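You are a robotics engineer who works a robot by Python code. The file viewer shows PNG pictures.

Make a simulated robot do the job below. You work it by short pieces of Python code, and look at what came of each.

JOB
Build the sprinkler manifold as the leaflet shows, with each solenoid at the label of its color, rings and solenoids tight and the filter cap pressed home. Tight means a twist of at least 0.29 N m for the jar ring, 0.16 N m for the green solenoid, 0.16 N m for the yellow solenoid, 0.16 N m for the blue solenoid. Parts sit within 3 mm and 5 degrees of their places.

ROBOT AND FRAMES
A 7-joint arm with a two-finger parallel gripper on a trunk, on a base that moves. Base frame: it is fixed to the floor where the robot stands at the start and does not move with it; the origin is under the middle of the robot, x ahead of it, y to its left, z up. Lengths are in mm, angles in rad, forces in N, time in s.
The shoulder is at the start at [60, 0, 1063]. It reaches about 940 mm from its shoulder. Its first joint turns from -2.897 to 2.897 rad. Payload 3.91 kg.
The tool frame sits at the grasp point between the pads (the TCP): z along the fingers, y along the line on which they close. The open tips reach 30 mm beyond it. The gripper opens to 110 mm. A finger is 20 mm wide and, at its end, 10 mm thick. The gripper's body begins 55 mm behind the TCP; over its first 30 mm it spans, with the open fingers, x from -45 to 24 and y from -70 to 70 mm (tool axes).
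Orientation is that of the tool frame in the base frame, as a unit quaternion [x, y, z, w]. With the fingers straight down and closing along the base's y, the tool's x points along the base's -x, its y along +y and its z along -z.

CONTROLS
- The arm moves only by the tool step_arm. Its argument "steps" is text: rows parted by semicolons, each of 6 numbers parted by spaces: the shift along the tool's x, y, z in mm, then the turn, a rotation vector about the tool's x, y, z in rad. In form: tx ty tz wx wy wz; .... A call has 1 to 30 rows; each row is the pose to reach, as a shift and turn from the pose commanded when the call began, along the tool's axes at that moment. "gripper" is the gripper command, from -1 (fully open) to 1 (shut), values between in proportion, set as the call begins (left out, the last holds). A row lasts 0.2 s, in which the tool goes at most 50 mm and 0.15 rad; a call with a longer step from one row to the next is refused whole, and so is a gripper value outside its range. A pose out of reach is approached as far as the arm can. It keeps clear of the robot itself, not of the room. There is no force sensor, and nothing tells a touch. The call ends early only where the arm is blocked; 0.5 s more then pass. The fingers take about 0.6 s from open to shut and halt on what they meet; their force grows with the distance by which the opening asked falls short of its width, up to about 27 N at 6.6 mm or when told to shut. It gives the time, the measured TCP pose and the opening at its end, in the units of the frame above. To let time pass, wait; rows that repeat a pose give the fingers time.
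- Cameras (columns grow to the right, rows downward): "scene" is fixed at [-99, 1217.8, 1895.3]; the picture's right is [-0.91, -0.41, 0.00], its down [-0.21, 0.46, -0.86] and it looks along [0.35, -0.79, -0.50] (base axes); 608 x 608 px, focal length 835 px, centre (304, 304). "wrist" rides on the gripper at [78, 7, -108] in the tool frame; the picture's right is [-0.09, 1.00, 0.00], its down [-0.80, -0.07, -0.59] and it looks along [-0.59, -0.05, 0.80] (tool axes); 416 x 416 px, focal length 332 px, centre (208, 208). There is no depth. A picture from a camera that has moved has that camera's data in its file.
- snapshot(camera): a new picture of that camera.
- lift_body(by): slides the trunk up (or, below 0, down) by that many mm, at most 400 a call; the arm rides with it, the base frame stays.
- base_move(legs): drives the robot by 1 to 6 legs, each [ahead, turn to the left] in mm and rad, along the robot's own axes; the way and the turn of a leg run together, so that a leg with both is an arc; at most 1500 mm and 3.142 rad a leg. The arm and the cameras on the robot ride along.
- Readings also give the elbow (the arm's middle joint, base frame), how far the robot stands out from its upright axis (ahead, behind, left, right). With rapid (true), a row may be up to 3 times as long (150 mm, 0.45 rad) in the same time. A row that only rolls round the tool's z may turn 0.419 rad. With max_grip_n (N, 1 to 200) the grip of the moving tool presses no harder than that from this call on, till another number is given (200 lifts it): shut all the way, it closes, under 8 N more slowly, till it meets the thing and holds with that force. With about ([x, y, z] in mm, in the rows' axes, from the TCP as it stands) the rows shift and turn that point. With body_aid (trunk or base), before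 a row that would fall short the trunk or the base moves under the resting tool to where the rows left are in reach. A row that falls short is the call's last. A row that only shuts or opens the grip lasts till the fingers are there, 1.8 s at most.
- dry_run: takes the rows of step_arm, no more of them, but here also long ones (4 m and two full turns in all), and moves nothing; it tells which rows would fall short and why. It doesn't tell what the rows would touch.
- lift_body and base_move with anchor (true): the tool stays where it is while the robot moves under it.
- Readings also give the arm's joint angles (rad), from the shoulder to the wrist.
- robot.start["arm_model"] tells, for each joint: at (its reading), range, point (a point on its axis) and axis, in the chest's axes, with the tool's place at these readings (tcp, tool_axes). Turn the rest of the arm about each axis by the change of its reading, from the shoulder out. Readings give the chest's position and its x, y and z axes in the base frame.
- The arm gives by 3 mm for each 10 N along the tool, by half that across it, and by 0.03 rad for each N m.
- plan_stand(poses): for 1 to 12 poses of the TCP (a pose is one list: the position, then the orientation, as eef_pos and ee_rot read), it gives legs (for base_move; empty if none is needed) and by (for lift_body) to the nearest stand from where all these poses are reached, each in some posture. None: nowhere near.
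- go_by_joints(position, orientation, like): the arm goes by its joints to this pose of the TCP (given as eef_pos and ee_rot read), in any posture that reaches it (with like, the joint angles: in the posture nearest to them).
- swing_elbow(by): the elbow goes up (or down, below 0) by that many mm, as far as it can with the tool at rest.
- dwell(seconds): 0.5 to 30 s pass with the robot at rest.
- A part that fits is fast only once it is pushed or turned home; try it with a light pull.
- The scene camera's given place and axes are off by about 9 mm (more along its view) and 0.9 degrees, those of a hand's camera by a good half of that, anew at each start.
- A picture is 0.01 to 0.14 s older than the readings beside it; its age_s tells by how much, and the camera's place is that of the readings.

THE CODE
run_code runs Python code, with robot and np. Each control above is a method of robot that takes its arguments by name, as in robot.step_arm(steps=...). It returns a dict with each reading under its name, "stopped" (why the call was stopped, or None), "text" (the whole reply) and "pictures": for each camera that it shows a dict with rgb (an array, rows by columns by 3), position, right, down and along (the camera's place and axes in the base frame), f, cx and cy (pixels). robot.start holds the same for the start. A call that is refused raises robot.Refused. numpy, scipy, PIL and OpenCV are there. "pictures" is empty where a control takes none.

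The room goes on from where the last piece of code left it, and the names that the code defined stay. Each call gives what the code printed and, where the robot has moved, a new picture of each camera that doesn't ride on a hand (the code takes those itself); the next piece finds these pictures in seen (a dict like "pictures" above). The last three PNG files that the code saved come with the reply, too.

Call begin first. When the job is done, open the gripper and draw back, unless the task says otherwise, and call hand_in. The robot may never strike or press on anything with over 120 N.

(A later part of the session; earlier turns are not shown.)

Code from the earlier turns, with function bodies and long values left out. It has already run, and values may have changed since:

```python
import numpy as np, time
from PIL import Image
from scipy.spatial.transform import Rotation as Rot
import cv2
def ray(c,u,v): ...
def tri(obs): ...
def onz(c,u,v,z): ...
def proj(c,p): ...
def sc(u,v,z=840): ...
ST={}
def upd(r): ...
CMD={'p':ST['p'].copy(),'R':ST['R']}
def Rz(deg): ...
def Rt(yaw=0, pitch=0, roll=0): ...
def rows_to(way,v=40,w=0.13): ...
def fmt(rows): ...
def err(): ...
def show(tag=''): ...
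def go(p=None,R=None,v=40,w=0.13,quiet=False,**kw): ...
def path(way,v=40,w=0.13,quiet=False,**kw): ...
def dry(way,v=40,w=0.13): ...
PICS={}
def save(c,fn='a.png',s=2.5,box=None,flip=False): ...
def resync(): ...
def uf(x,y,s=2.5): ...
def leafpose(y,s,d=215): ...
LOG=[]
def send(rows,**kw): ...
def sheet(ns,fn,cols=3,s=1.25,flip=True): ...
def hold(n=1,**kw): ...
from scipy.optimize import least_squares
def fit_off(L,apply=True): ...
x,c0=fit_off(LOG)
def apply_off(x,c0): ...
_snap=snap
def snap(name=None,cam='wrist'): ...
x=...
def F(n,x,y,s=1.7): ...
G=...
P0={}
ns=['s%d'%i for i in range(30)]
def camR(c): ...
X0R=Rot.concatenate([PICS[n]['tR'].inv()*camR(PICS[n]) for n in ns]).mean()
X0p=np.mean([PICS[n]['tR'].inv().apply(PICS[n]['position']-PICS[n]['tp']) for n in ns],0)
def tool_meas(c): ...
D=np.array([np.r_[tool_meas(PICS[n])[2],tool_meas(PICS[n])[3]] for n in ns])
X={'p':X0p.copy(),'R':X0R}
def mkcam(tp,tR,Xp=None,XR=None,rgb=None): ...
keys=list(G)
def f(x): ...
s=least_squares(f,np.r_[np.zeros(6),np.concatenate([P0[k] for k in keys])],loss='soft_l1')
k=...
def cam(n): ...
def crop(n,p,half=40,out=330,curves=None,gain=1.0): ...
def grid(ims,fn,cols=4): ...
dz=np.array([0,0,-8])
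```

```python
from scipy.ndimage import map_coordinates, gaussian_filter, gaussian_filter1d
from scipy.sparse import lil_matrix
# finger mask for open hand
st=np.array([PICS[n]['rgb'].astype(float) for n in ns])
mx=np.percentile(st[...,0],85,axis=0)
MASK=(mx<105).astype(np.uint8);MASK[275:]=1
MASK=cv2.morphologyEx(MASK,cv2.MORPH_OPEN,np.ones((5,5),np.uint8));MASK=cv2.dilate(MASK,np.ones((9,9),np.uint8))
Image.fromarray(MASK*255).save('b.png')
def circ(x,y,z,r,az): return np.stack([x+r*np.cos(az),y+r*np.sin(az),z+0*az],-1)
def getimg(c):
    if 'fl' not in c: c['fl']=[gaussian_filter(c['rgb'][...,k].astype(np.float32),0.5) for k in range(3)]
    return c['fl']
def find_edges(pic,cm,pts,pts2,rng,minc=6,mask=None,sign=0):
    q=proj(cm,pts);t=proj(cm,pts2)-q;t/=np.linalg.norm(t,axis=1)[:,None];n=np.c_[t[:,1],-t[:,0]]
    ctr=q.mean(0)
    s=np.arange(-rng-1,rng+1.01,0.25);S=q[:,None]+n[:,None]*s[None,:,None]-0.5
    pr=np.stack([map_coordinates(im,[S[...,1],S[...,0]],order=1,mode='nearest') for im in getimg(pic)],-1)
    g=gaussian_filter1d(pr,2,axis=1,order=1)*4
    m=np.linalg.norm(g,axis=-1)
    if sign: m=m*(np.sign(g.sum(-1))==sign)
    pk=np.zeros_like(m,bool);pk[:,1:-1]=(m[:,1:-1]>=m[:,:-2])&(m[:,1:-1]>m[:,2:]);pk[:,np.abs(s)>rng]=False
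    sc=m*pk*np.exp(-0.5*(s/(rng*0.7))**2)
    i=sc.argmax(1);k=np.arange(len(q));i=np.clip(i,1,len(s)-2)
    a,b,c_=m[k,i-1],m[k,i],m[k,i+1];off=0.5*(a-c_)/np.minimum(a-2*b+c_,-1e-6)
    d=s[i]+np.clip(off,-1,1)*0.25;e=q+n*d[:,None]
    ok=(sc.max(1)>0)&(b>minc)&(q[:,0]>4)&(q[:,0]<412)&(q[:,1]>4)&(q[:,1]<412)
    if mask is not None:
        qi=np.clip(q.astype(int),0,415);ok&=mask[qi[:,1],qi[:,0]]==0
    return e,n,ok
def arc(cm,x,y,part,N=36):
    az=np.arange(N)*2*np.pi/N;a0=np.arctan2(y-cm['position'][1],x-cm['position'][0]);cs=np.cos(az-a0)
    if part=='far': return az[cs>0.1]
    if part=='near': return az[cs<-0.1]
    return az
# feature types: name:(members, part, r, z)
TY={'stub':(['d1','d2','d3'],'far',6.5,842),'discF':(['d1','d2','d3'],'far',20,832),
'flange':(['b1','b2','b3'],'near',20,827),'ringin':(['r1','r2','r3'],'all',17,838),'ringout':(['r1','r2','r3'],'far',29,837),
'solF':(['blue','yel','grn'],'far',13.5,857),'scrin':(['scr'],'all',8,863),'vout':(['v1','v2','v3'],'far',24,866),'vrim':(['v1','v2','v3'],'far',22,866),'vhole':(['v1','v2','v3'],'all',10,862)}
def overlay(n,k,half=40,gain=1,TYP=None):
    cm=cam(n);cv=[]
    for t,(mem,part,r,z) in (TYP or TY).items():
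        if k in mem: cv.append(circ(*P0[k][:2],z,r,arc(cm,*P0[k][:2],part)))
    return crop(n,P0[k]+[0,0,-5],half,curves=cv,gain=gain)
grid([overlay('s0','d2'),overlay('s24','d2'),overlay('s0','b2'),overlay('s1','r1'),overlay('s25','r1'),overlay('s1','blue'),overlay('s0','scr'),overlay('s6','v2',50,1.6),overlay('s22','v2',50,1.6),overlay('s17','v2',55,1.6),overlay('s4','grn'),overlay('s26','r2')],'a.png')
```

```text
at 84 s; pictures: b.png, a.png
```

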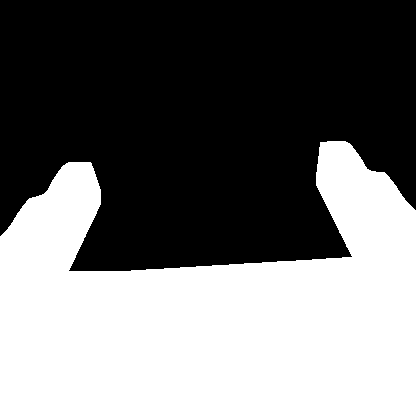

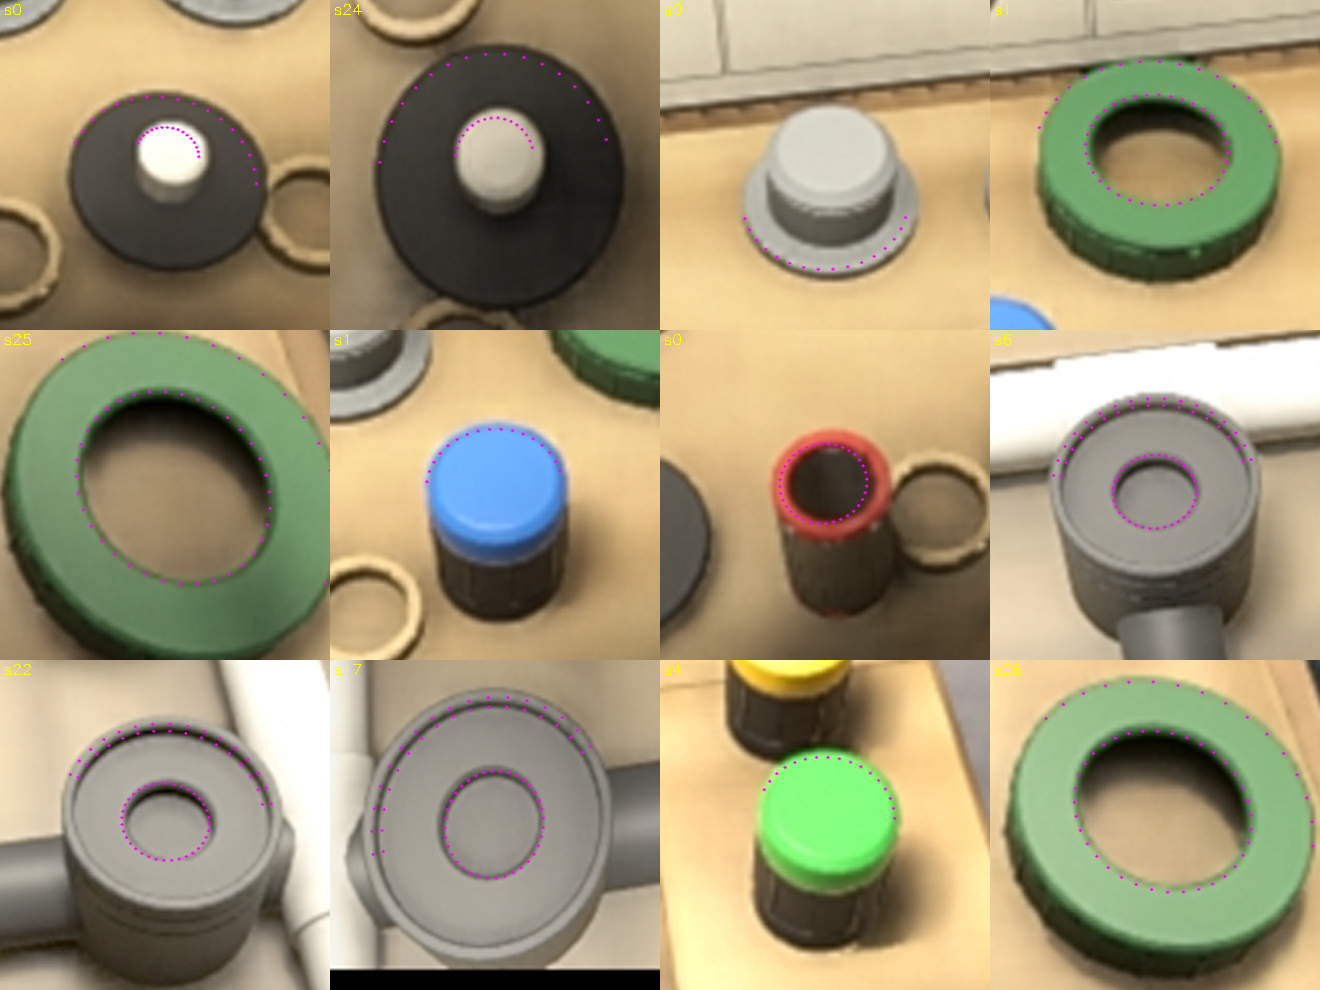

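```python
Dn=['d1','d2','d3'];Bn=['b1','b2','b3'];Rn=['r1','r2','r3'];Sn=['blue','yel','grn'];Vn=['v1','v2','v3'];On=['o1','o2','o3'];Pn=['p1','p2','p3']
TY={'stub':(Dn,'far',7,842),'discF':(Dn,'far',21,832),'discN':(Dn,'near',21,830),
'flange':(Bn,'near',21,826.5),'ringinN':(Rn,'near',16.5,837),'ringout':(Rn,'far',29.5,837),'ringbot':(Rn,'near',30,826),
'solF':(Sn,'far',14.3,857),'solB':(Sn,'near',14,826),'scrF':(['scr'],'far',10,863),'scrin':(['scr'],'near',7.5,863),
'vout':(Vn,'far',25.3,866),'vhole':(Vn,'near',10.3,862),'vrimN':(Vn,'near',23,866),'capF':(['cap'],'far',17.5,863),'capB':(['cap'],'near',17.5,826)}
def pose_from(n,d):
    c=PICS[n];tp,tR=tool_meas(c)[:2];return tp+d[:3],Rot.from_rotvec(d[3:])*tR
def collect(names,TY,rng):
    obs=[]
    for n in names:
        cm=cam(n)
        for t,(mem,part,r,z) in TY.items():
            for k in mem:
                x,y=P0[k][:2];az=arc(cm,x,y,part);pts=circ(x,y,z,r,az)
                if ((pts-cm['position'])@cm['along']).min()<50: continue
                e,nn,ok=find_edges(PICS[n],cm,pts,circ(x,y,z,r,az+0.02),rng,mask=MASK,minc=5)
                if ok.sum()>=8: obs.append((n,t,k,az[ok],e[ok],nn[ok]))
    return obs
def BA(names,TY,rng,freeX=True,sp=0.45,sr=0.0010):
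    obs=collect(names,TY,rng);ts=list(TY);ks=sorted({o[2] for o in obs})
    iX=0;iN={n:6+6*i for i,n in enumerate(names)};b=6+6*len(names);iT={t:b+2*i for i,t in enumerate(ts)};b+=2*len(ts);iK={k:b+2*i for i,k in enumerate(ks)};NP=b+2*len(ks)
    x0=np.zeros(NP);x0[:3]=X['p']-X0p;x0[3:6]=(X0R.inv()*X['R']).as_rotvec()
    TM={n:tool_meas(PICS[n])[:2] for n in names}
    for n in names:
        c=PICS[n]
        if 'bp' in c: x0[iN[n]:iN[n]+3]=c['bp']-TM[n][0];x0[iN[n]+3:iN[n]+6]=(c['bR']*TM[n][1].inv()).as_rotvec()
    for t in ts: x0[iT[t]:iT[t]+2]=TY[t][2:]
    for k in ks: x0[iK[k]:iK[k]+2]=P0[k][:2]
    xi=x0.copy()
    def f(x):
        Xp=X0p+x[:3];XR=X0R*Rot.from_rotvec(x[3:6]);cams={}
        res=[x[:3]/5,x[3:6]/0.02] if freeX else [(x[:3]-xi[:3])/0.01,(x[3:6]-xi[3:6])/1e-5]
        for n in names:
            d=x[iN[n]:iN[n]+6];cams[n]=mkcam(TM[n][0]+d[:3],Rot.from_rotvec(d[3:])*TM[n][1],Xp,XR);res.append(np.r_[d[:3]/sp,d[3:]/sr])
        for t in ts: res.append((x[iT[t]:iT[t]+2]-xi[iT[t]:iT[t]+2])/3)
        for n,t,k,az,e,nn in obs:
            r,z=x[iT[t]:iT[t]+2];d=((proj(cams[n],circ(*x[iK[k]:iK[k]+2],z,r,az))-e)*nn).sum(1)/0.4
            res.append(np.sign(d)*np.sqrt(np.log1p(d*d))*0.7)
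        return np.concatenate(res)
    m=len(f(x0));Sx=lil_matrix((m,NP),dtype=int);i=6;Sx[:6,:6]=1
    for n in names: Sx[i:i+6,iN[n]:iN[n]+6]=1;i+=6
    for t in ts: Sx[i:i+2,iT[t]:iT[t]+2]=1;i+=2
    i0=i
    for n,t,k,az,e,nn in obs:
        l=len(az);Sx[i:i+l,:6]=1;Sx[i:i+l,iN[n]:iN[n]+6]=1;Sx[i:i+l,iT[t]:iT[t]+2]=1;Sx[i:i+l,iK[k]:iK[k]+2]=1;i+=l
    from scipy.optimize._numdiff import approx_derivative, group_columns
    Sx=Sx.tocsr();grp=group_columns(Sx);x=x0.copy()
    for it in range(12):
        r0=f(x);J=approx_derivative(f,x,method='2-point',abs_step=1e-6,f0=r0,sparsity=(Sx,grp)).tocsr();H=(J.T@J).toarray();dx=-np.linalg.solve(H+1e-6*np.eye(NP),J.T@r0)
        for a in (1,0.5,0.25,0.1,0.03):
            if (f(x+a*dx)**2).sum()<(r0**2).sum(): x=x+a*dx;break
        else: break
    X['p']=X0p+x[:3];X['R']=X0R*Rot.from_rotvec(x[3:6])
    for n in names:
        d=x[iN[n]:iN[n]+6];PICS[n]['bp']=TM[n][0]+d[:3];PICS[n]['bR']=Rot.from_rotvec(d[3:])*TM[n][1]
    for t in ts: TY[t]=TY[t][:2]+tuple(x[iT[t]:iT[t]+2])
    for k in ks: P0[k][:2]=x[iK[k]:iK[k]+2]
    sd=np.sqrt(np.diag(np.linalg.inv(H+1e-6*np.eye(NP))));dd=x[6:6+6*len(names)].reshape(-1,6)
    print('X',x[:3],np.degrees(x[3:6]),'sd',sd[:3],np.degrees(sd[3:6]),'med',np.median(np.abs(f(x)[i0:]))/0.7*0.4,'dpose',dd[:,:3].std(0),np.degrees(dd[:,3:].std(0)),len(obs))
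t0=time.time()
for rng in (3,2.5,2,1.5): BA(ns,TY,rng)
print(time.time()-t0)
for t in TY: print(t,np.array(TY[t][2:]))
grid([overlay('s0','d2'),overlay('s24','d2'),overlay('s0','b2'),overlay('s1','r1'),overlay('s3','cap'),overlay('s1','blue'),overlay('s0','scr'),overlay('s6','v2',50,1.6),overlay('s22','v2',50,1.6),overlay('s17','v2',55,1.6),overlay('s4','grn'),overlay('s26','r2',50)],'a.png')
```

```text
X [3.38 2.77 1.51] [ 0.39 -0.35  0.02] sd [0.16 0.15 0.77] [0.03 0.03 0.03] med 0.16002636645951385 dpose [0.29 0.36 0.34] [0.02 0.02 0.03] 364
X [3.62 2.96 1.76] [ 0.33 -0.38  0.01] sd [0.15 0.15 0.77] [0.03 0.03 0.03] med 0.13838196669939865 dpose [0.29 0.39 0.33] [0.02 0.02 0.02] 367
X [3.62 2.96 1.75] [ 0.33 -0.38  0.01] sd [0.15 0.15 0.77] [0.03 0.03 0.03] med 0.13691250859601925 dpose [0.3  0.39 0.33] [0.02 0.02 0.03] 366
X [3.6  2.97 1.71] [ 0.33 -0.38  0.  ] sd [0.15 0.15 0.77] [0.03 0.03 0.03] med 0.13368689827541266 dpose [0.3  0.39 0.32] [0.02 0.02 0.03] 365
26.357014894485474
stub [  7.07 842.89]
discF [ 21.37 831.86]
discN [ 21.5  832.75]
flange [ 20.71 826.2 ]
ringinN [ 16.65 839.13]
ringout [ 29.09 838.45]
ringbot [ 29.17 824.18]
solF [ 13.75 859.01]
solB [ 13.83 823.87]
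scrF [ 11.12 862.05]
scrin [  8.23 863.24]
vout [ 24.98 866.  ]
vhole [ 10.8  860.35]
vrimN [ 24.42 866.02]
capF [ 17.78 864.63]
capB [ 17.87 823.53]
at 84 s; pictures: a.png
```

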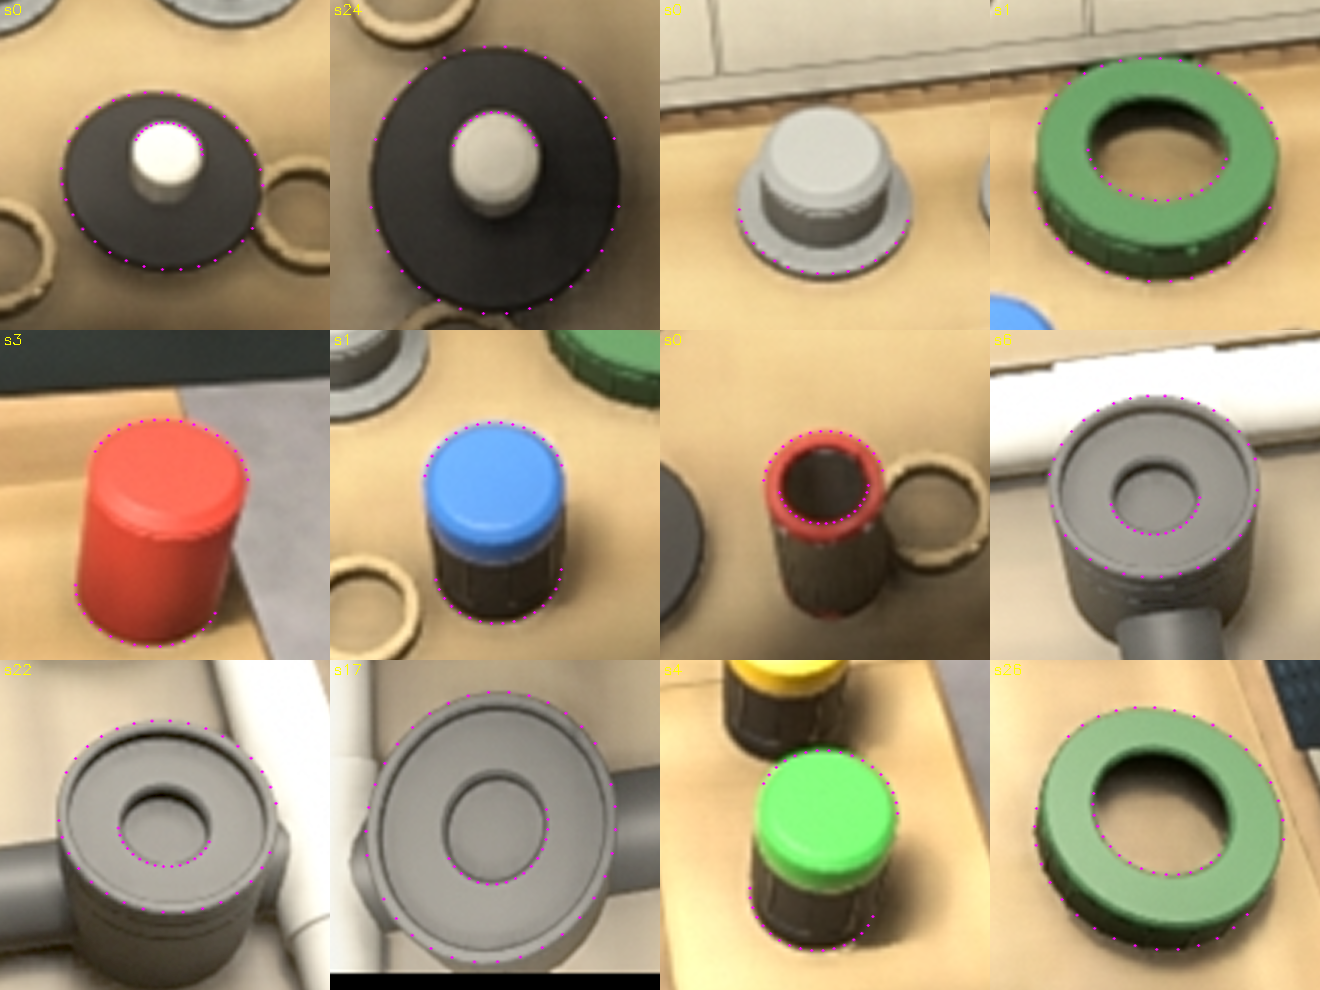

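```python
for n in ns:
    c=PICS[n];print(n,c['cp'],c['bp']-c['cp'],np.degrees((c['bR']*c['cR'].inv()).as_rotvec()))
for k in P0: print(k,P0[k][:2],end='; ')
ct=mkcam(np.zeros(3),Rot.identity())
def toolov(c,curves,box=(0,100,416,300),s=3.3,gain=1.5):
    im=Image.fromarray((255*(c['rgb']/255.)**(1/gain)).astype(np.uint8)).crop(box);im=np.array(im.resize((int(im.width*s),int(im.height*s)),Image.BICUBIC))
    ct=mkcam(np.zeros(3),Rot.identity())
    for cv in curves:
        for a in (proj(ct,cv)-box[:2])*s-0.5: cv2.circle(im,(int(a[0]*16),int(a[1]*16)),14,(255,0,255),-1,cv2.LINE_AA,4)
    return np.ascontiguousarray(im[::-1,::-1])
def line(a,b,n=12): return np.linspace(a,b,n)
def fingers(o):
    L=[]
    for sg in (1,-1):
        y=sg*o/2
        L+=[line([10,y,30],[-10,y,30]),line([10,y,30],[10,y,-20],26),line([-10,y,30],[-10,y,-20],26),line([10,y,30],[10,y+sg*10,30],6)]
    return L
Image.fromarray(toolov(PICS['s9'],fingers(109.7))).save('a.png')
```

```text
s0 [661.96 -60.37 986.82] [ 0.17 -0.74 -1.16] [-0.05 -0.04 -0.08]
s1 [ 661.79 -170.37  986.86] [-2.52  0.61 -1.68] [0.12 0.   0.03]
s2 [ 661.61 -280.37  986.89] [ 0.05 -0.8  -1.75] [0.16 0.   0.07]
s3 [ 661.42 -400.37  986.93] [-0.21  0.23 -2.33] [0.13 0.01 0.01]
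s4 [ 561.39 -420.21  986.55] [-0.01  0.9  -0.89] [ 0.01 -0.19 -0.02]
s5 [ 541.58 -300.18  986.43] [ 0.53  1.39 -1.29] [-0.16 -0.1   0.09]
s6 [ 541.77 -180.18  986.39] [ 0.43  1.5  -0.65] [-0.12  0.02  0.05]
s7 [541.95 -70.18 986.35] [ 0.03 -0.6   1.28] [-0.15  0.04  0.07]
s8 [742.01 -30.5  987.13] [ 2.65 -0.   -0.45] [-0.07  0.15  0.01]
s9 [ 741.82 -150.5   987.17] [ 3.79 -2.6   1.88] [ 0.15 -0.02  0.03]
s10 [ 741.61 -280.5   987.21] [ 1.91 -0.96 -0.03] [0.1  0.04 0.06]
s11 [ 741.39 -420.5   987.26] [-1.55  0.1   1.46] [ 0.04 -0.04  0.02]
s12 [ 700. -400.  975.] [ 0.75 -0.09  0.51] [-0.01 -0.22  0.24]
s13 [ 700. -330.  975.] [-0.33 -0.78 -0.13] [-0.26 -0.08 -0.05]
s14 [ 700. -200.  975.] [0.29 0.1  0.91] [-0.34 -0.08  0.04]
s15 [700. -80. 975.] [-0.64 -1.39  1.13] [-0.22 -0.12 -0.01]
s16 [ 570. -100.  975.] [ 0.49 -0.44  0.21] [-0.28 -0.13  0.03]
s17 [ 570. -210.  975.] [-0.8   1.29  0.16] [-0.21 -0.08  0.01]
s18 [ 570. -330.  975.] [-2.22  0.63 -1.9 ] [-0.24 -0.13  0.  ]
s19 [ 570. -260.  975.] [-1.66 -0.58  0.65] [-0.11 -0.26 -0.01]
s20 [ 570. -260.  975.] [ 0.05 -1.02 -0.14] [-0.12 -0.2   0.14]
s21 [ 570. -330.  975.] [ 0.44 -1.55  0.68] [-0.01  0.18 -0.01]
s22 [ 570. -210.  975.] [-1.05 -0.52  1.  ] [-0.06  0.16  0.01]
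s23 [ 570. -100.  975.] [-0.44 -0.65  0.7 ] [ 0.    0.21 -0.05]
s24 [720. -80. 975.] [ 0.98  0.63 -0.39] [-0.11  0.05  0.02]
s25 [ 720. -200.  975.] [-1.46 -0.68  0.14] [-0.01  0.09  0.02]
s26 [ 720. -330.  975.] [-1.22 -0.56  0.98] [-0.06  0.07  0.01]
s27 [ 690. -420.  975.] [ 0.29 -0.65  0.07] [0.02 0.04 0.01]
s28 [ 690. -300.  975.] [-0.56 -1.47 -0.55] [0.05 0.13 0.  ]
s29 [ 690. -120.  975.] [ 0.39 -1.99  0.59] [-0.    0.14  0.02]
d1 [700.33  -0.  ]; d2 [ 716.14 -105.18]; d3 [ 712.74 -290.87]; scr [694.43 -46.78]; b1 [772.12   3.6 ]; b2 [781.51 -72.56]; b3 [ 779.17 -132.21]; blue [ 717.73 -165.65]; r1 [ 783.7  -210.33]; r2 [ 784.99 -301.12]; r3 [ 769.26 -380.94]; sp1 [ 720.09 -231.38]; sp2 [ 708.1  -465.12]; sp3 [ 558.42 -463.81]; p1 [ 701.12 -341.92]; p2 [ 703.47 -381.73]; p3 [ 704.75 -422.12]; cap [ 790.85 -461.35]; yel [ 666.44 -452.34]; grn [ 618.42 -452.93]; hou [ 603.44 -360.77]; v1 [587.27 -66.04]; v2 [ 592.71 -170.87]; v3 [ 598.17 -275.67]; o1 [521.67 -69.67]; o2 [ 527.44 -173.61]; o3 [ 533.45 -278.79]; lawn [ 507.65 -108.4 ]; beds [ 513.39 -212.52];
at 84 s; pictures: a.png
```

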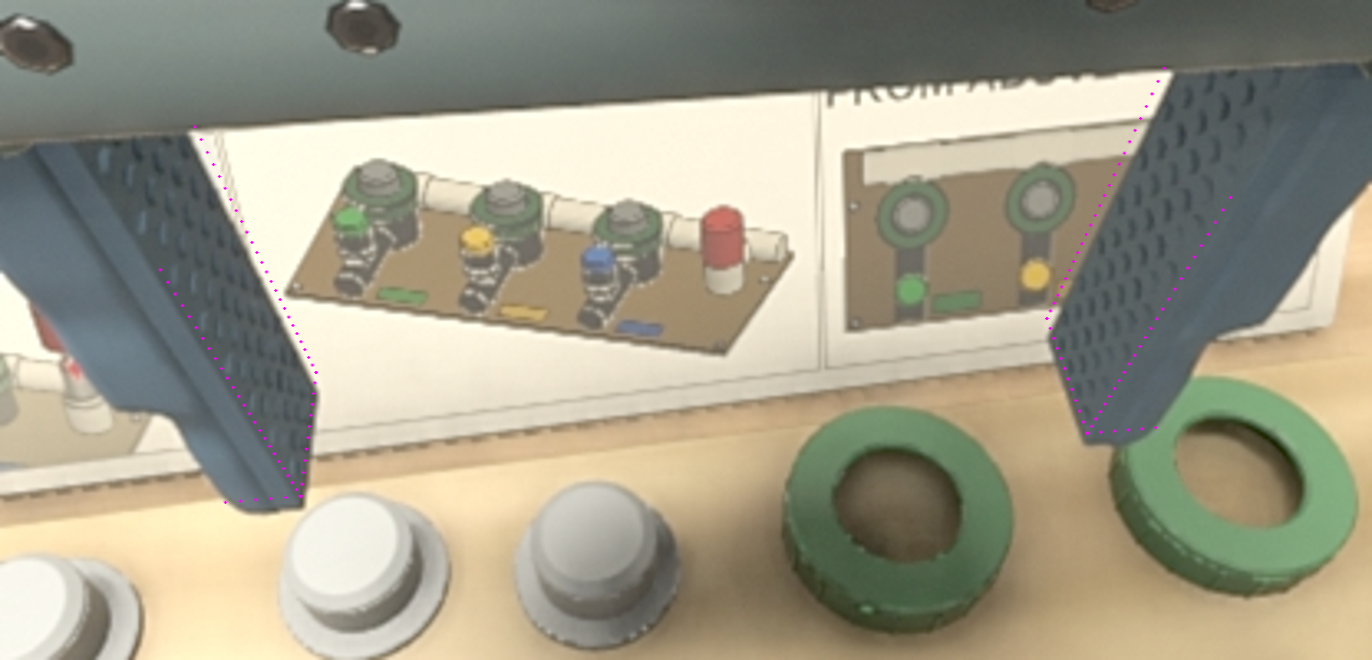

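```python
k=30
for (x,y,z,yaw,pit,rol) in [(720,-150,960,0,25,0),(730,-330,960,0,25,0),(730,-330,970,0,-22,0),(730,-120,970,0,-22,0),(720,-150,975,0,0,22),(720,-300,975,0,0,-22),(600,-170,975,0,25,0),(580,-170,975,0,-22,0)]:
    go([x,y,z],Rt(yaw,pit,rol),quiet=True);hold(2);show('s%d'%k);snap('s%d'%k);k+=1
for (x,y,z,yaw) in [(570,-66,915,0),(575,-170,915,0),(580,-276,915,0),(590,-360,915,0),(530,-278,915,0),(525,-173,915,0),(520,-68,915,0),(521,-50,915,90),(527,-155,915,90),(533,-260,915,90),(603,-345,915,90),(603,-375,915,-90),(533,-295,915,-90),(527,-190,915,-90),(521,-85,915,-90)]:
    go([x,y,z],Rt(yaw),quiet=True);hold(2);show('s%d'%k);snap('s%d'%k);k+=1
go([560,-100,975],Rt(-90))
sheet(['s%d'%i for i in range(30,38)],'a.png',3,1.15)
sheet(['s%d'%i for i in range(38,44)],'b.png',3,1.15)
sheet(['s%d'%i for i in range(44,53)],'c.png',3,1.15)
```

```text
s30 t=89.1 p [ 720.7 -150.6  959.1] e [ 0.7 -0.6 -0.9] rot [ 0.16 -0.18 -0.2 ] open 109.7 q [-0.25  0.37 -0.07  2.13 -0.22  0.21  0.38]
s31 t=91.1 p [ 731.4 -333.6  960.7] e [ 1.4 -3.6  0.7] rot [ 0.14 -0.18 -0.09] open 109.7 q [ 0.52  0.43  0.34  2.07 -0.1   0.24 -0.17]
s32 t=93.4 p [ 731.9 -331.4  970.5] e [ 1.9 -1.4  0.5] rot [-0.11  0.26  0.02] open 109.7 q [ 0.31  0.73  0.23  1.44 -0.2   1.38 -0.05]
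s33 t=95.5 p [ 728.9 -121.6  970.5] e [-1.1 -1.6  0.5] rot [-0.11  0.15  0.02] open 109.7 q [-0.    0.73  0.29  1.46 -0.11  1.36  0.29]
s34 t=97.6 p [ 718.9 -150.7  975.1] e [-1.1 -0.7  0.1] rot [-0.32 -0.07 -0.25] open 109.7 q [ 0.35  0.53  0.47  1.84  0.2   0.81 -0.09]
s35 t=99.7 p [ 720.  -301.5  976.3] e [ 0.  -1.5  1.3] rot [-0.26 -0.13 -0.09] open 109.7 q [ 0.02  0.49  0.05  1.84 -0.54  0.89  0.36]
s36 t=101.6 p [ 599.5 -169.1  976.5] e [-0.5  0.9  1.5] rot [-0.   -0.18 -0.  ] open 109.7 q [-0.12  0.09  0.08  2.49 -0.57  0.16  0.73]
s37 t=103.9 p [ 580.  -172.2  975.4] e [ 0.  -2.2  0.4] rot [ 0.04 -0.21  0.22] open 109.7 q [ 0.09  0.38  0.27  2.05 -0.04  1.1   0.19]
s38 t=105.9 p [567.7 -67.4 913.8] e [-2.3 -1.4 -1.2] rot [-0.   -0.23  0.11] open 109.7 q [-0.22  0.37  0.25  2.27 -0.19  0.52  0.61]
s39 t=107.4 p [ 573.  -171.5  912.8] e [-2.  -1.5 -2.2] rot [ 0.   -0.23  0.11] open 109.7 q [ 0.07  0.33  0.27  2.34 -0.19  0.48  0.33]
s40 t=108.9 p [ 577.9 -278.5  912.8] e [-2.1 -2.5 -2.2] rot [ 0.   -0.23  0.11] open 109.7 q [ 0.35  0.34  0.24  2.33 -0.16  0.49 -0.  ]
s41 t=110.5 p [ 591.4 -361.8  915.2] e [ 1.4 -1.8  0.2] rot [ 0.   -0.23  0.11] open 109.7 q [ 0.53  0.39  0.21  2.22 -0.15  0.54 -0.22]
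s42 t=112.0 p [ 529.3 -279.3  915.7] e [-0.7 -1.3  0.7] rot [ 0.   -0.23  0.11] open 109.7 q [ 0.39  0.24  0.24  2.48 -0.14  0.43 -0.05]
s43 t=113.5 p [ 523.3 -172.9  915.8] e [-1.7  0.1  0.8] rot [ 0.   -0.23  0.11] open 109.7 q [ 0.08  0.23  0.28  2.49 -0.16  0.43  0.32]
s44 t=115.0 p [520.  -69.8 914.4] e [ 0.  -1.8 -0.6] rot [ 0.   -0.23  0.11] open 109.7 q [-0.23  0.29  0.3   2.4  -0.2   0.46  0.68]
s45 t=118.5 p [521.5 -51.4 914.8] e [ 0.5 -1.4 -0.2] rot [-0. -0.  0.] open 109.7 q [ 0.08  0.38  0.71  2.37 -0.5   0.53 -0.56]
s46 t=120.0 p [ 528.1 -157.8  916.5] e [ 1.1 -2.8  1.5] rot [-0.08  0.08 -0.16] open 109.7 q [ 0.42  0.31  0.72  2.47 -0.46  0.48 -0.91]
s47 t=121.5 p [ 533.  -262.   916.6] e [ 0.  -2.   1.6] rot [-0.08  0.08 -0.16] open 109.7 q [ 0.77  0.31  0.73  2.47 -0.45  0.48 -1.24]
s48 t=123.1 p [ 601.9 -348.4  914.4] e [-1.1 -3.4 -0.6] rot [-0.08  0.08 -0.16] open 109.7 q [ 0.86  0.47  0.66  2.2  -0.5   0.62 -1.42]
s49 t=129.6 p [ 604.2 -375.6  915.3] e [ 1.2 -0.6  0.3] rot [-0.08 -0.08 -0.  ] open 109.7 q [ 0.25  0.41 -0.14  2.17  0.1   0.56  1.09]
s50 t=131.1 p [ 532.6 -297.   915.7] e [-0.4 -2.   0.7] rot [-0.08 -0.08 -0.  ] open 109.7 q [ 0.09  0.25 -0.14  2.45  0.08  0.44  1.25]
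s51 t=132.7 p [ 524.9 -190.5  916.3] e [-2.1 -0.5  1.3] rot [-0.08 -0.08 -0.  ] open 109.7 q [-0.22  0.23 -0.1   2.49  0.05  0.42  1.63]
s52 t=134.3 p [519.8 -85.6 914.8] e [-1.2 -0.6 -0.2] rot [-0.08 -0.08 -0.  ] open 109.7 q [-0.51  0.27 -0.06  2.42  0.03  0.45  1.98]
 t=135.2 p [ 560.5 -101.1  975. ] e [ 0.5 -1.1  0. ] rot [ 0.  0. -0.] open 109.7 q [-0.45  0.18 -0.09  2.28  0.02  0.68  1.9 ]
at 135 s; pictures: scene, a.png, b.png, c.png
```

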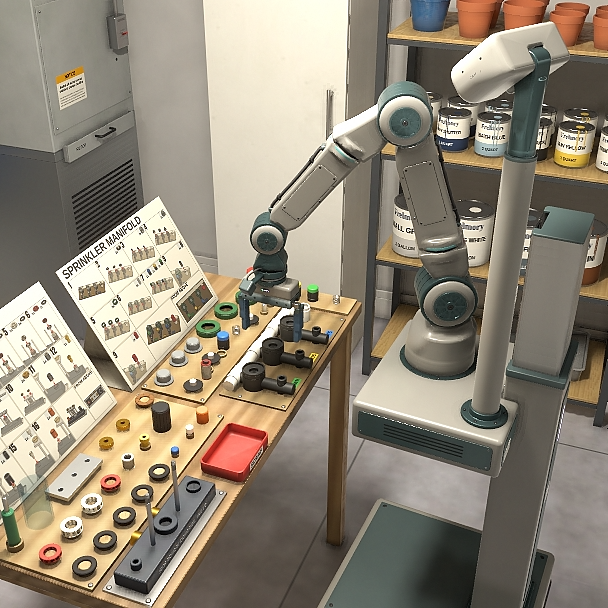

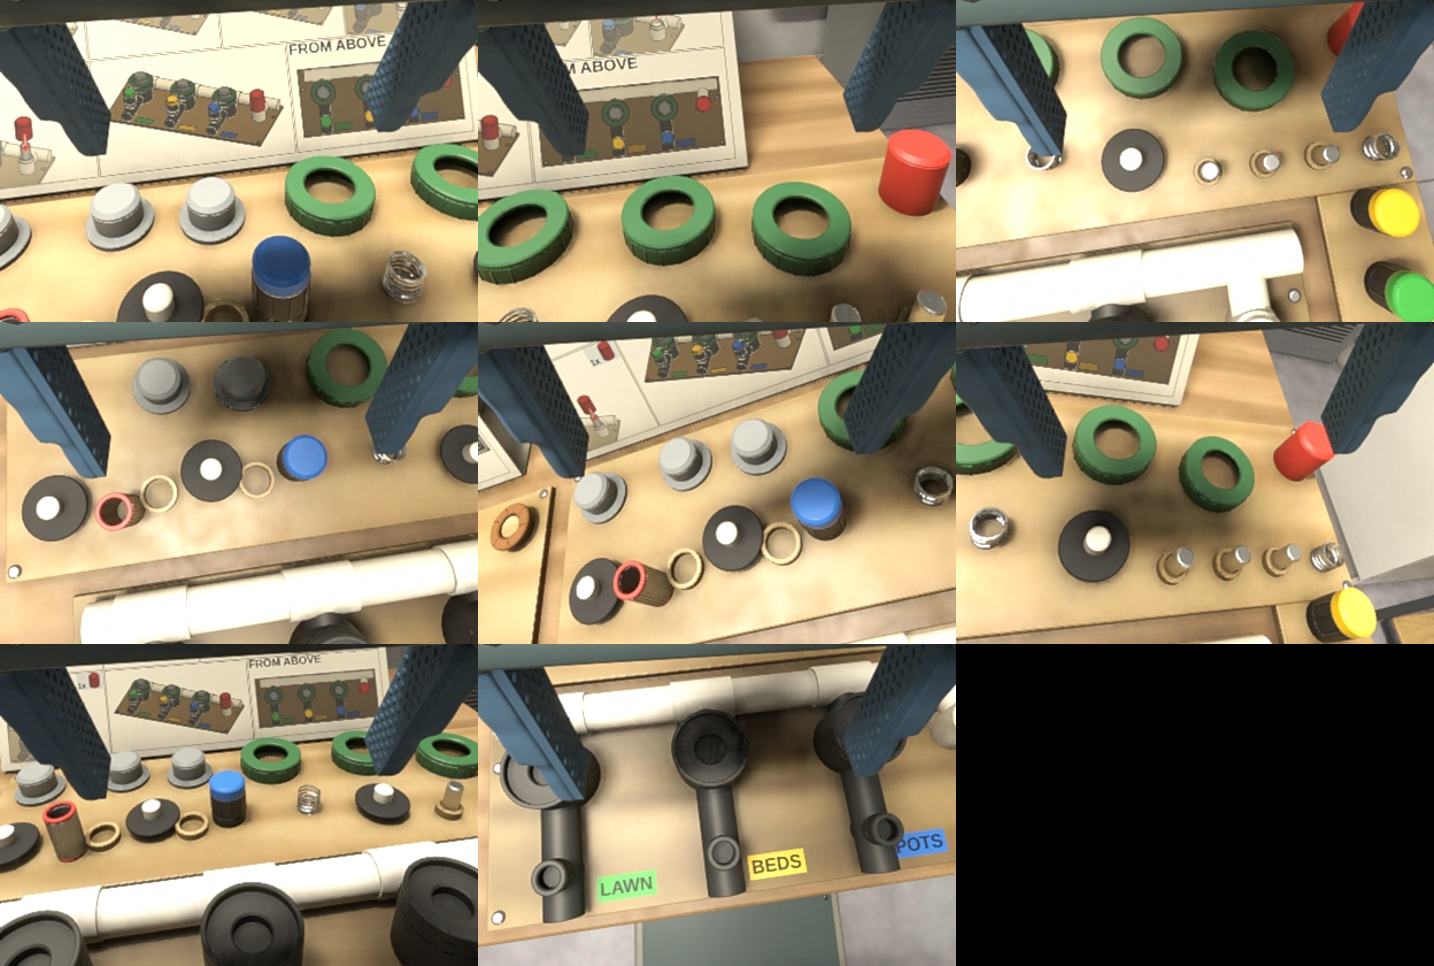

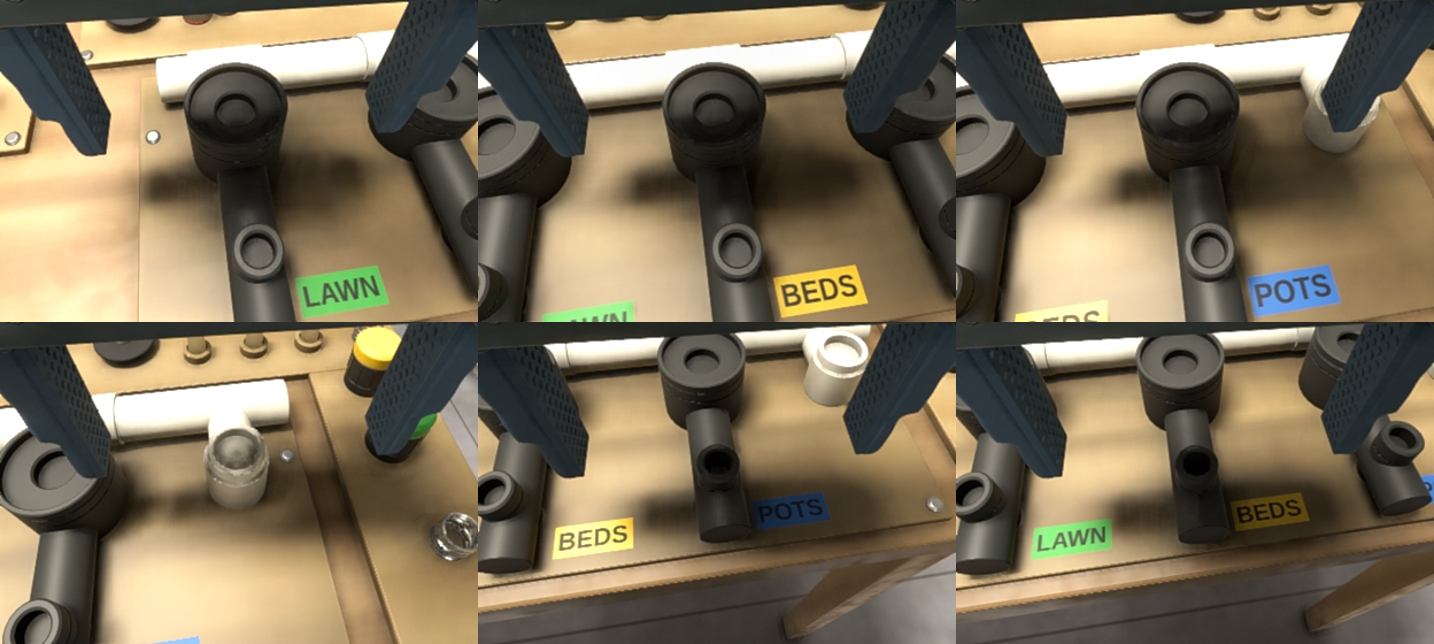

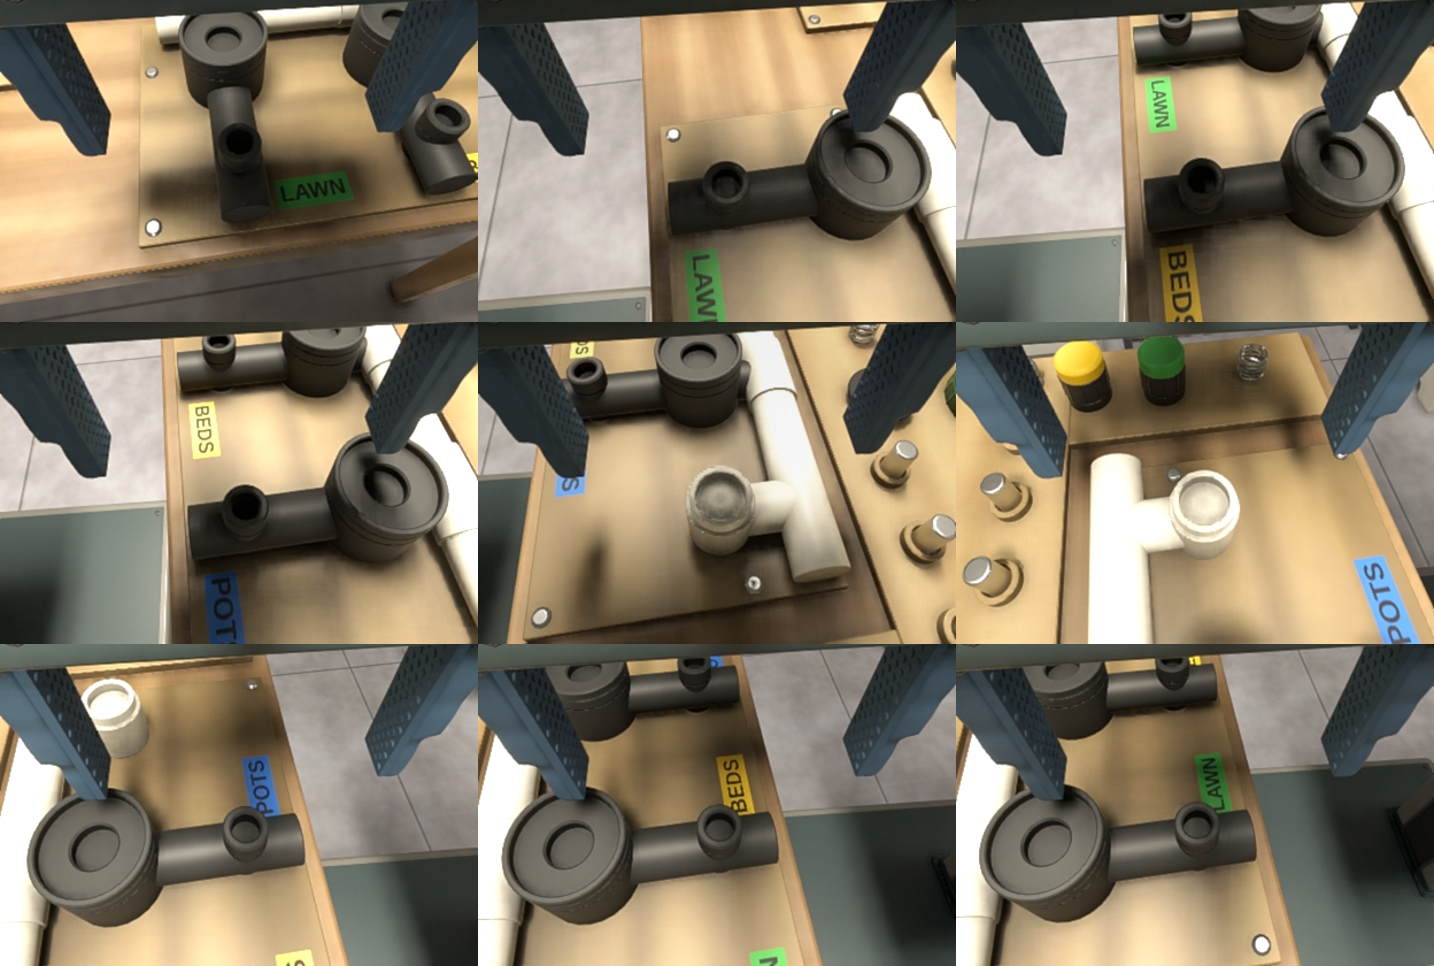

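```python
TH=np.arctan2(P0['v3'][0]-P0['v1'][0],-(P0['v3'][1]-P0['v1'][1]));print(np.degrees(TH))
EX=np.array([np.cos(TH),np.sin(TH),0]);EY=np.array([-np.sin(TH),np.cos(TH),0])
P0['pots']=P0['beds']+(P0['v3']-P0['v2'])
Ln=['lawn','beds','pots']
_circ=circ
def circ(x,y,z,r,az):
    az=np.asarray(az,float)
    if az.size and az.min()>=50:   # label sides, coded: 100+t,200+t long sides; 300+t,400+t short sides
        side=np.round(az/100).astype(int);t=az-side*100
        a=np.where(side==1,r,np.where(side==2,-r,t));b=np.where(side<=2,t,np.where(side==3,r,-r))
        return np.array([x,y,z])+a[:,None]*EX+b[:,None]*EY
    return _circ(x,y,z,r,az)
_arc=arc
def arc(cm,x,y,part,N=36):
    if part=='long': t=np.linspace(-17,17,9);return np.r_[100+t,200+t]
    if part=='short': t=np.linspace(-6,6,6);return np.r_[300+t,400+t]
    return _arc(cm,x,y,part,N)
TY.update({'labL':(Ln,'long',8.5,825),'labS':(Ln,'short',21,825),'oinN':(On,'near',7,857),'ooutF':(On,'far',10.3,857)})
for n in PICS:
    if n[0]=='s' and int(n[1:])>=30: pass
ns=['s%d'%i for i in range(53)]
grid([overlay('s38','lawn',50),overlay('s39','beds',50),overlay('s40','pots',50),overlay('s6','beds'),overlay('s38','o1',35,1.8),overlay('s50','o3',35,1.8),overlay('s46','o2',35,1.8),overlay('s6','o1',30,1.8),crop('s49',P0['hou'],45),crop('s48',P0['hou'],45),crop('s41',P0['hou'],45),crop('s50',P0['hou'],45)],'a.png')
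```

```text
2.978705477475471
at 135 s; pictures: a.png
```

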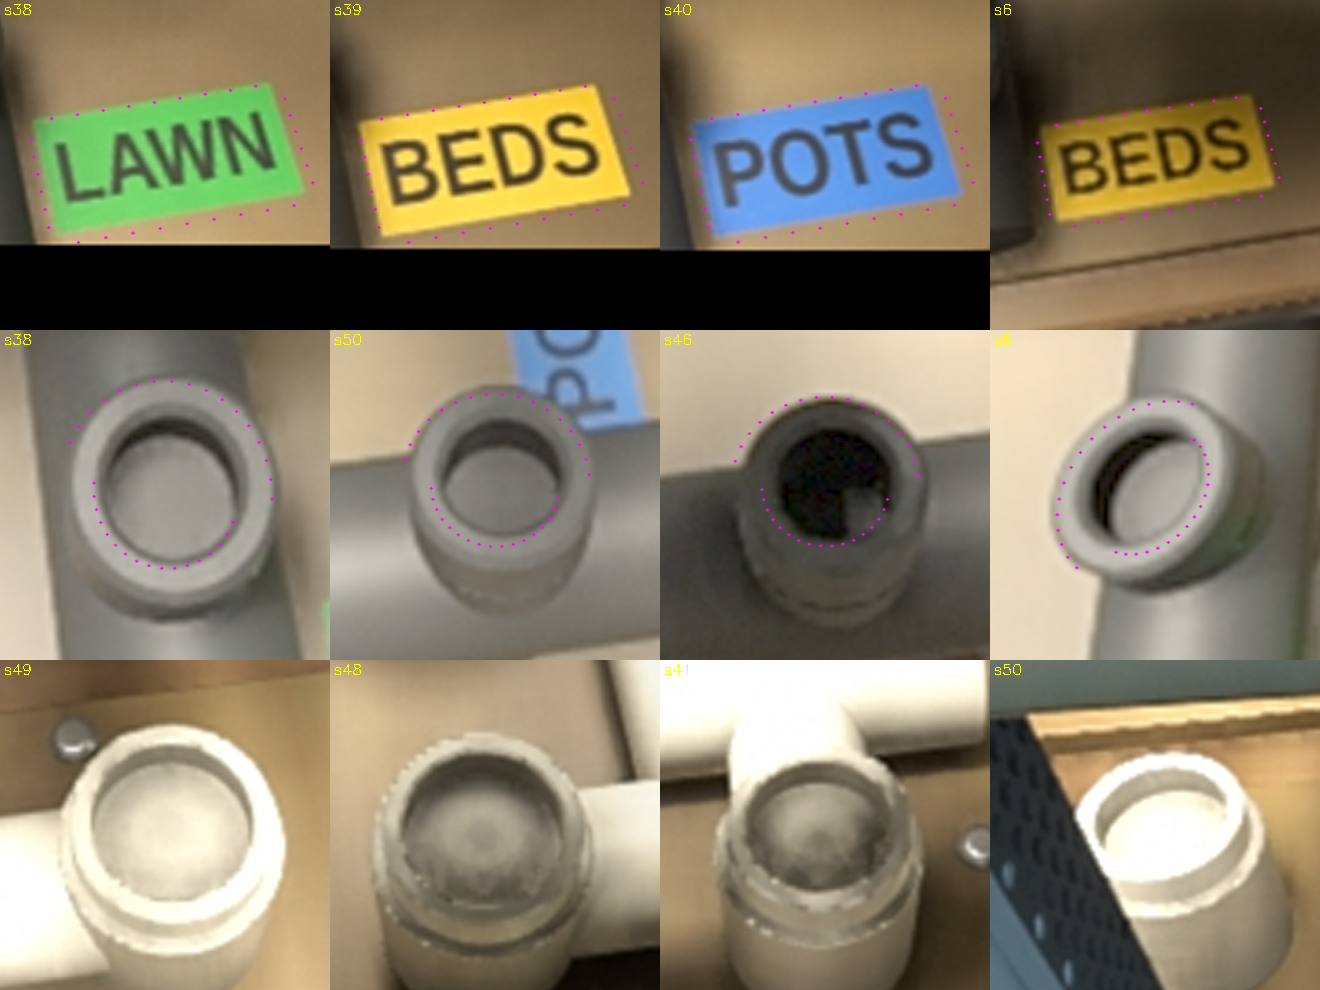

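```python
for k in Ln: P0[k][0]+=0.7
TY.update({'labL':(Ln,'long',8,825),'labS':(Ln,'short',20,825),'oinN':(On,'near',6.5,858),'ooutF':(On,'far',10.3,858),'houF':(['hou'],'far',14.5,856),'houB':(['hou'],'near',16.5,825),'houiN':(['hou'],'near',11.7,856),
 'plF':(Pn,'far',5.3,849),'vB':(Vn,'near',25,825)})
t0=time.time()
for rng in (3,2,1.5): BA(ns,TY,rng)
print(time.time()-t0)
for t in TY: print(t,np.array(TY[t][2:]))
for k in P0: print(k,P0[k][:2],end='; ')
grid([overlay('s38','lawn',50),overlay('s39','v2',60,1.6),overlay('s49','p2',25),overlay('s48','p1',25),overlay('s38','o1',35,1.8),overlay('s50','o3',35,1.8),overlay('s46','o2',35,1.8),overlay('s6','o1',30,1.8),overlay('s49','hou',45),overlay('s48','hou',45),overlay('s41','hou',45),overlay('s50','hou',45)],'a.png')
```

```text
X [ 3.42  2.93 -1.25] [ 0.38 -0.38  0.03] sd [0.11 0.1  0.35] [0.02 0.02 0.02] med 0.18959840262313535 dpose [0.36 0.42 0.36] [0.03 0.02 0.03] 850
X [ 3.4   2.96 -2.17] [ 0.37 -0.39  0.02] sd [0.11 0.1  0.35] [0.02 0.02 0.02] med 0.17103782784717214 dpose [0.37 0.44 0.37] [0.03 0.02 0.03] 855
X [ 3.37  2.96 -2.5 ] [ 0.37 -0.39  0.02] sd [0.11 0.1  0.35] [0.02 0.02 0.02] med 0.16746566798779003 dpose [0.37 0.43 0.37] [0.03 0.02 0.03] 848
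53.40928244590759
stub [  7.1  846.86]
discF [ 21.37 835.97]
discN [ 21.49 836.5 ]
flange [ 20.72 830.28]
ringinN [ 16.58 843.15]
ringout [ 29.03 842.69]
ringbot [ 29.08 828.06]
solF [ 13.78 863.11]
solB [ 13.8  827.86]
scrF [ 11.16 866.02]
scrin [  8.19 867.15]
vout [ 25.06 869.94]
vhole [ 10.76 864.65]
vrimN [ 24.36 870.04]
capF [ 17.65 869.18]
capB [ 17.8  827.58]
labL [  8.07 825.54]
labS [ 20.15 825.38]
oinN [  7.34 862.95]
ooutF [ 10.03 862.57]
houF [ 14.55 862.67]
houB [ 16.51 826.01]
houiN [ 10.85 858.23]
plF [  4.55 855.44]
vB [ 24.76 825.28]
d1 [700.35  -0.05]; d2 [ 716.18 -105.27]; d3 [ 712.66 -290.91]; scr [694.5  -46.85]; b1 [772.2    3.49]; b2 [781.54 -72.65]; b3 [ 779.17 -132.27]; blue [ 717.71 -165.72]; r1 [ 783.64 -210.42]; r2 [ 784.89 -301.19]; r3 [ 769.13 -380.99]; sp1 [ 720.09 -231.38]; sp2 [ 708.1  -465.12]; sp3 [ 558.42 -463.81]; p1 [ 700.66 -341.65]; p2 [ 702.65 -381.41]; p3 [ 704.73 -421.32]; cap [ 790.71 -461.39]; yel [ 666.32 -452.41]; grn [ 618.31 -452.98]; hou [ 602.44 -360.6 ]; v1 [587.37 -66.03]; v2 [ 592.74 -170.88]; v3 [ 598.13 -275.71]; o1 [522.48 -69.38]; o2 [ 527.97 -174.15]; o3 [ 533.27 -279.03]; lawn [ 509.55 -108.03]; beds [ 514.88 -212.87]; pots [ 520.21 -317.64];
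at 135 s; pictures: a.png
```

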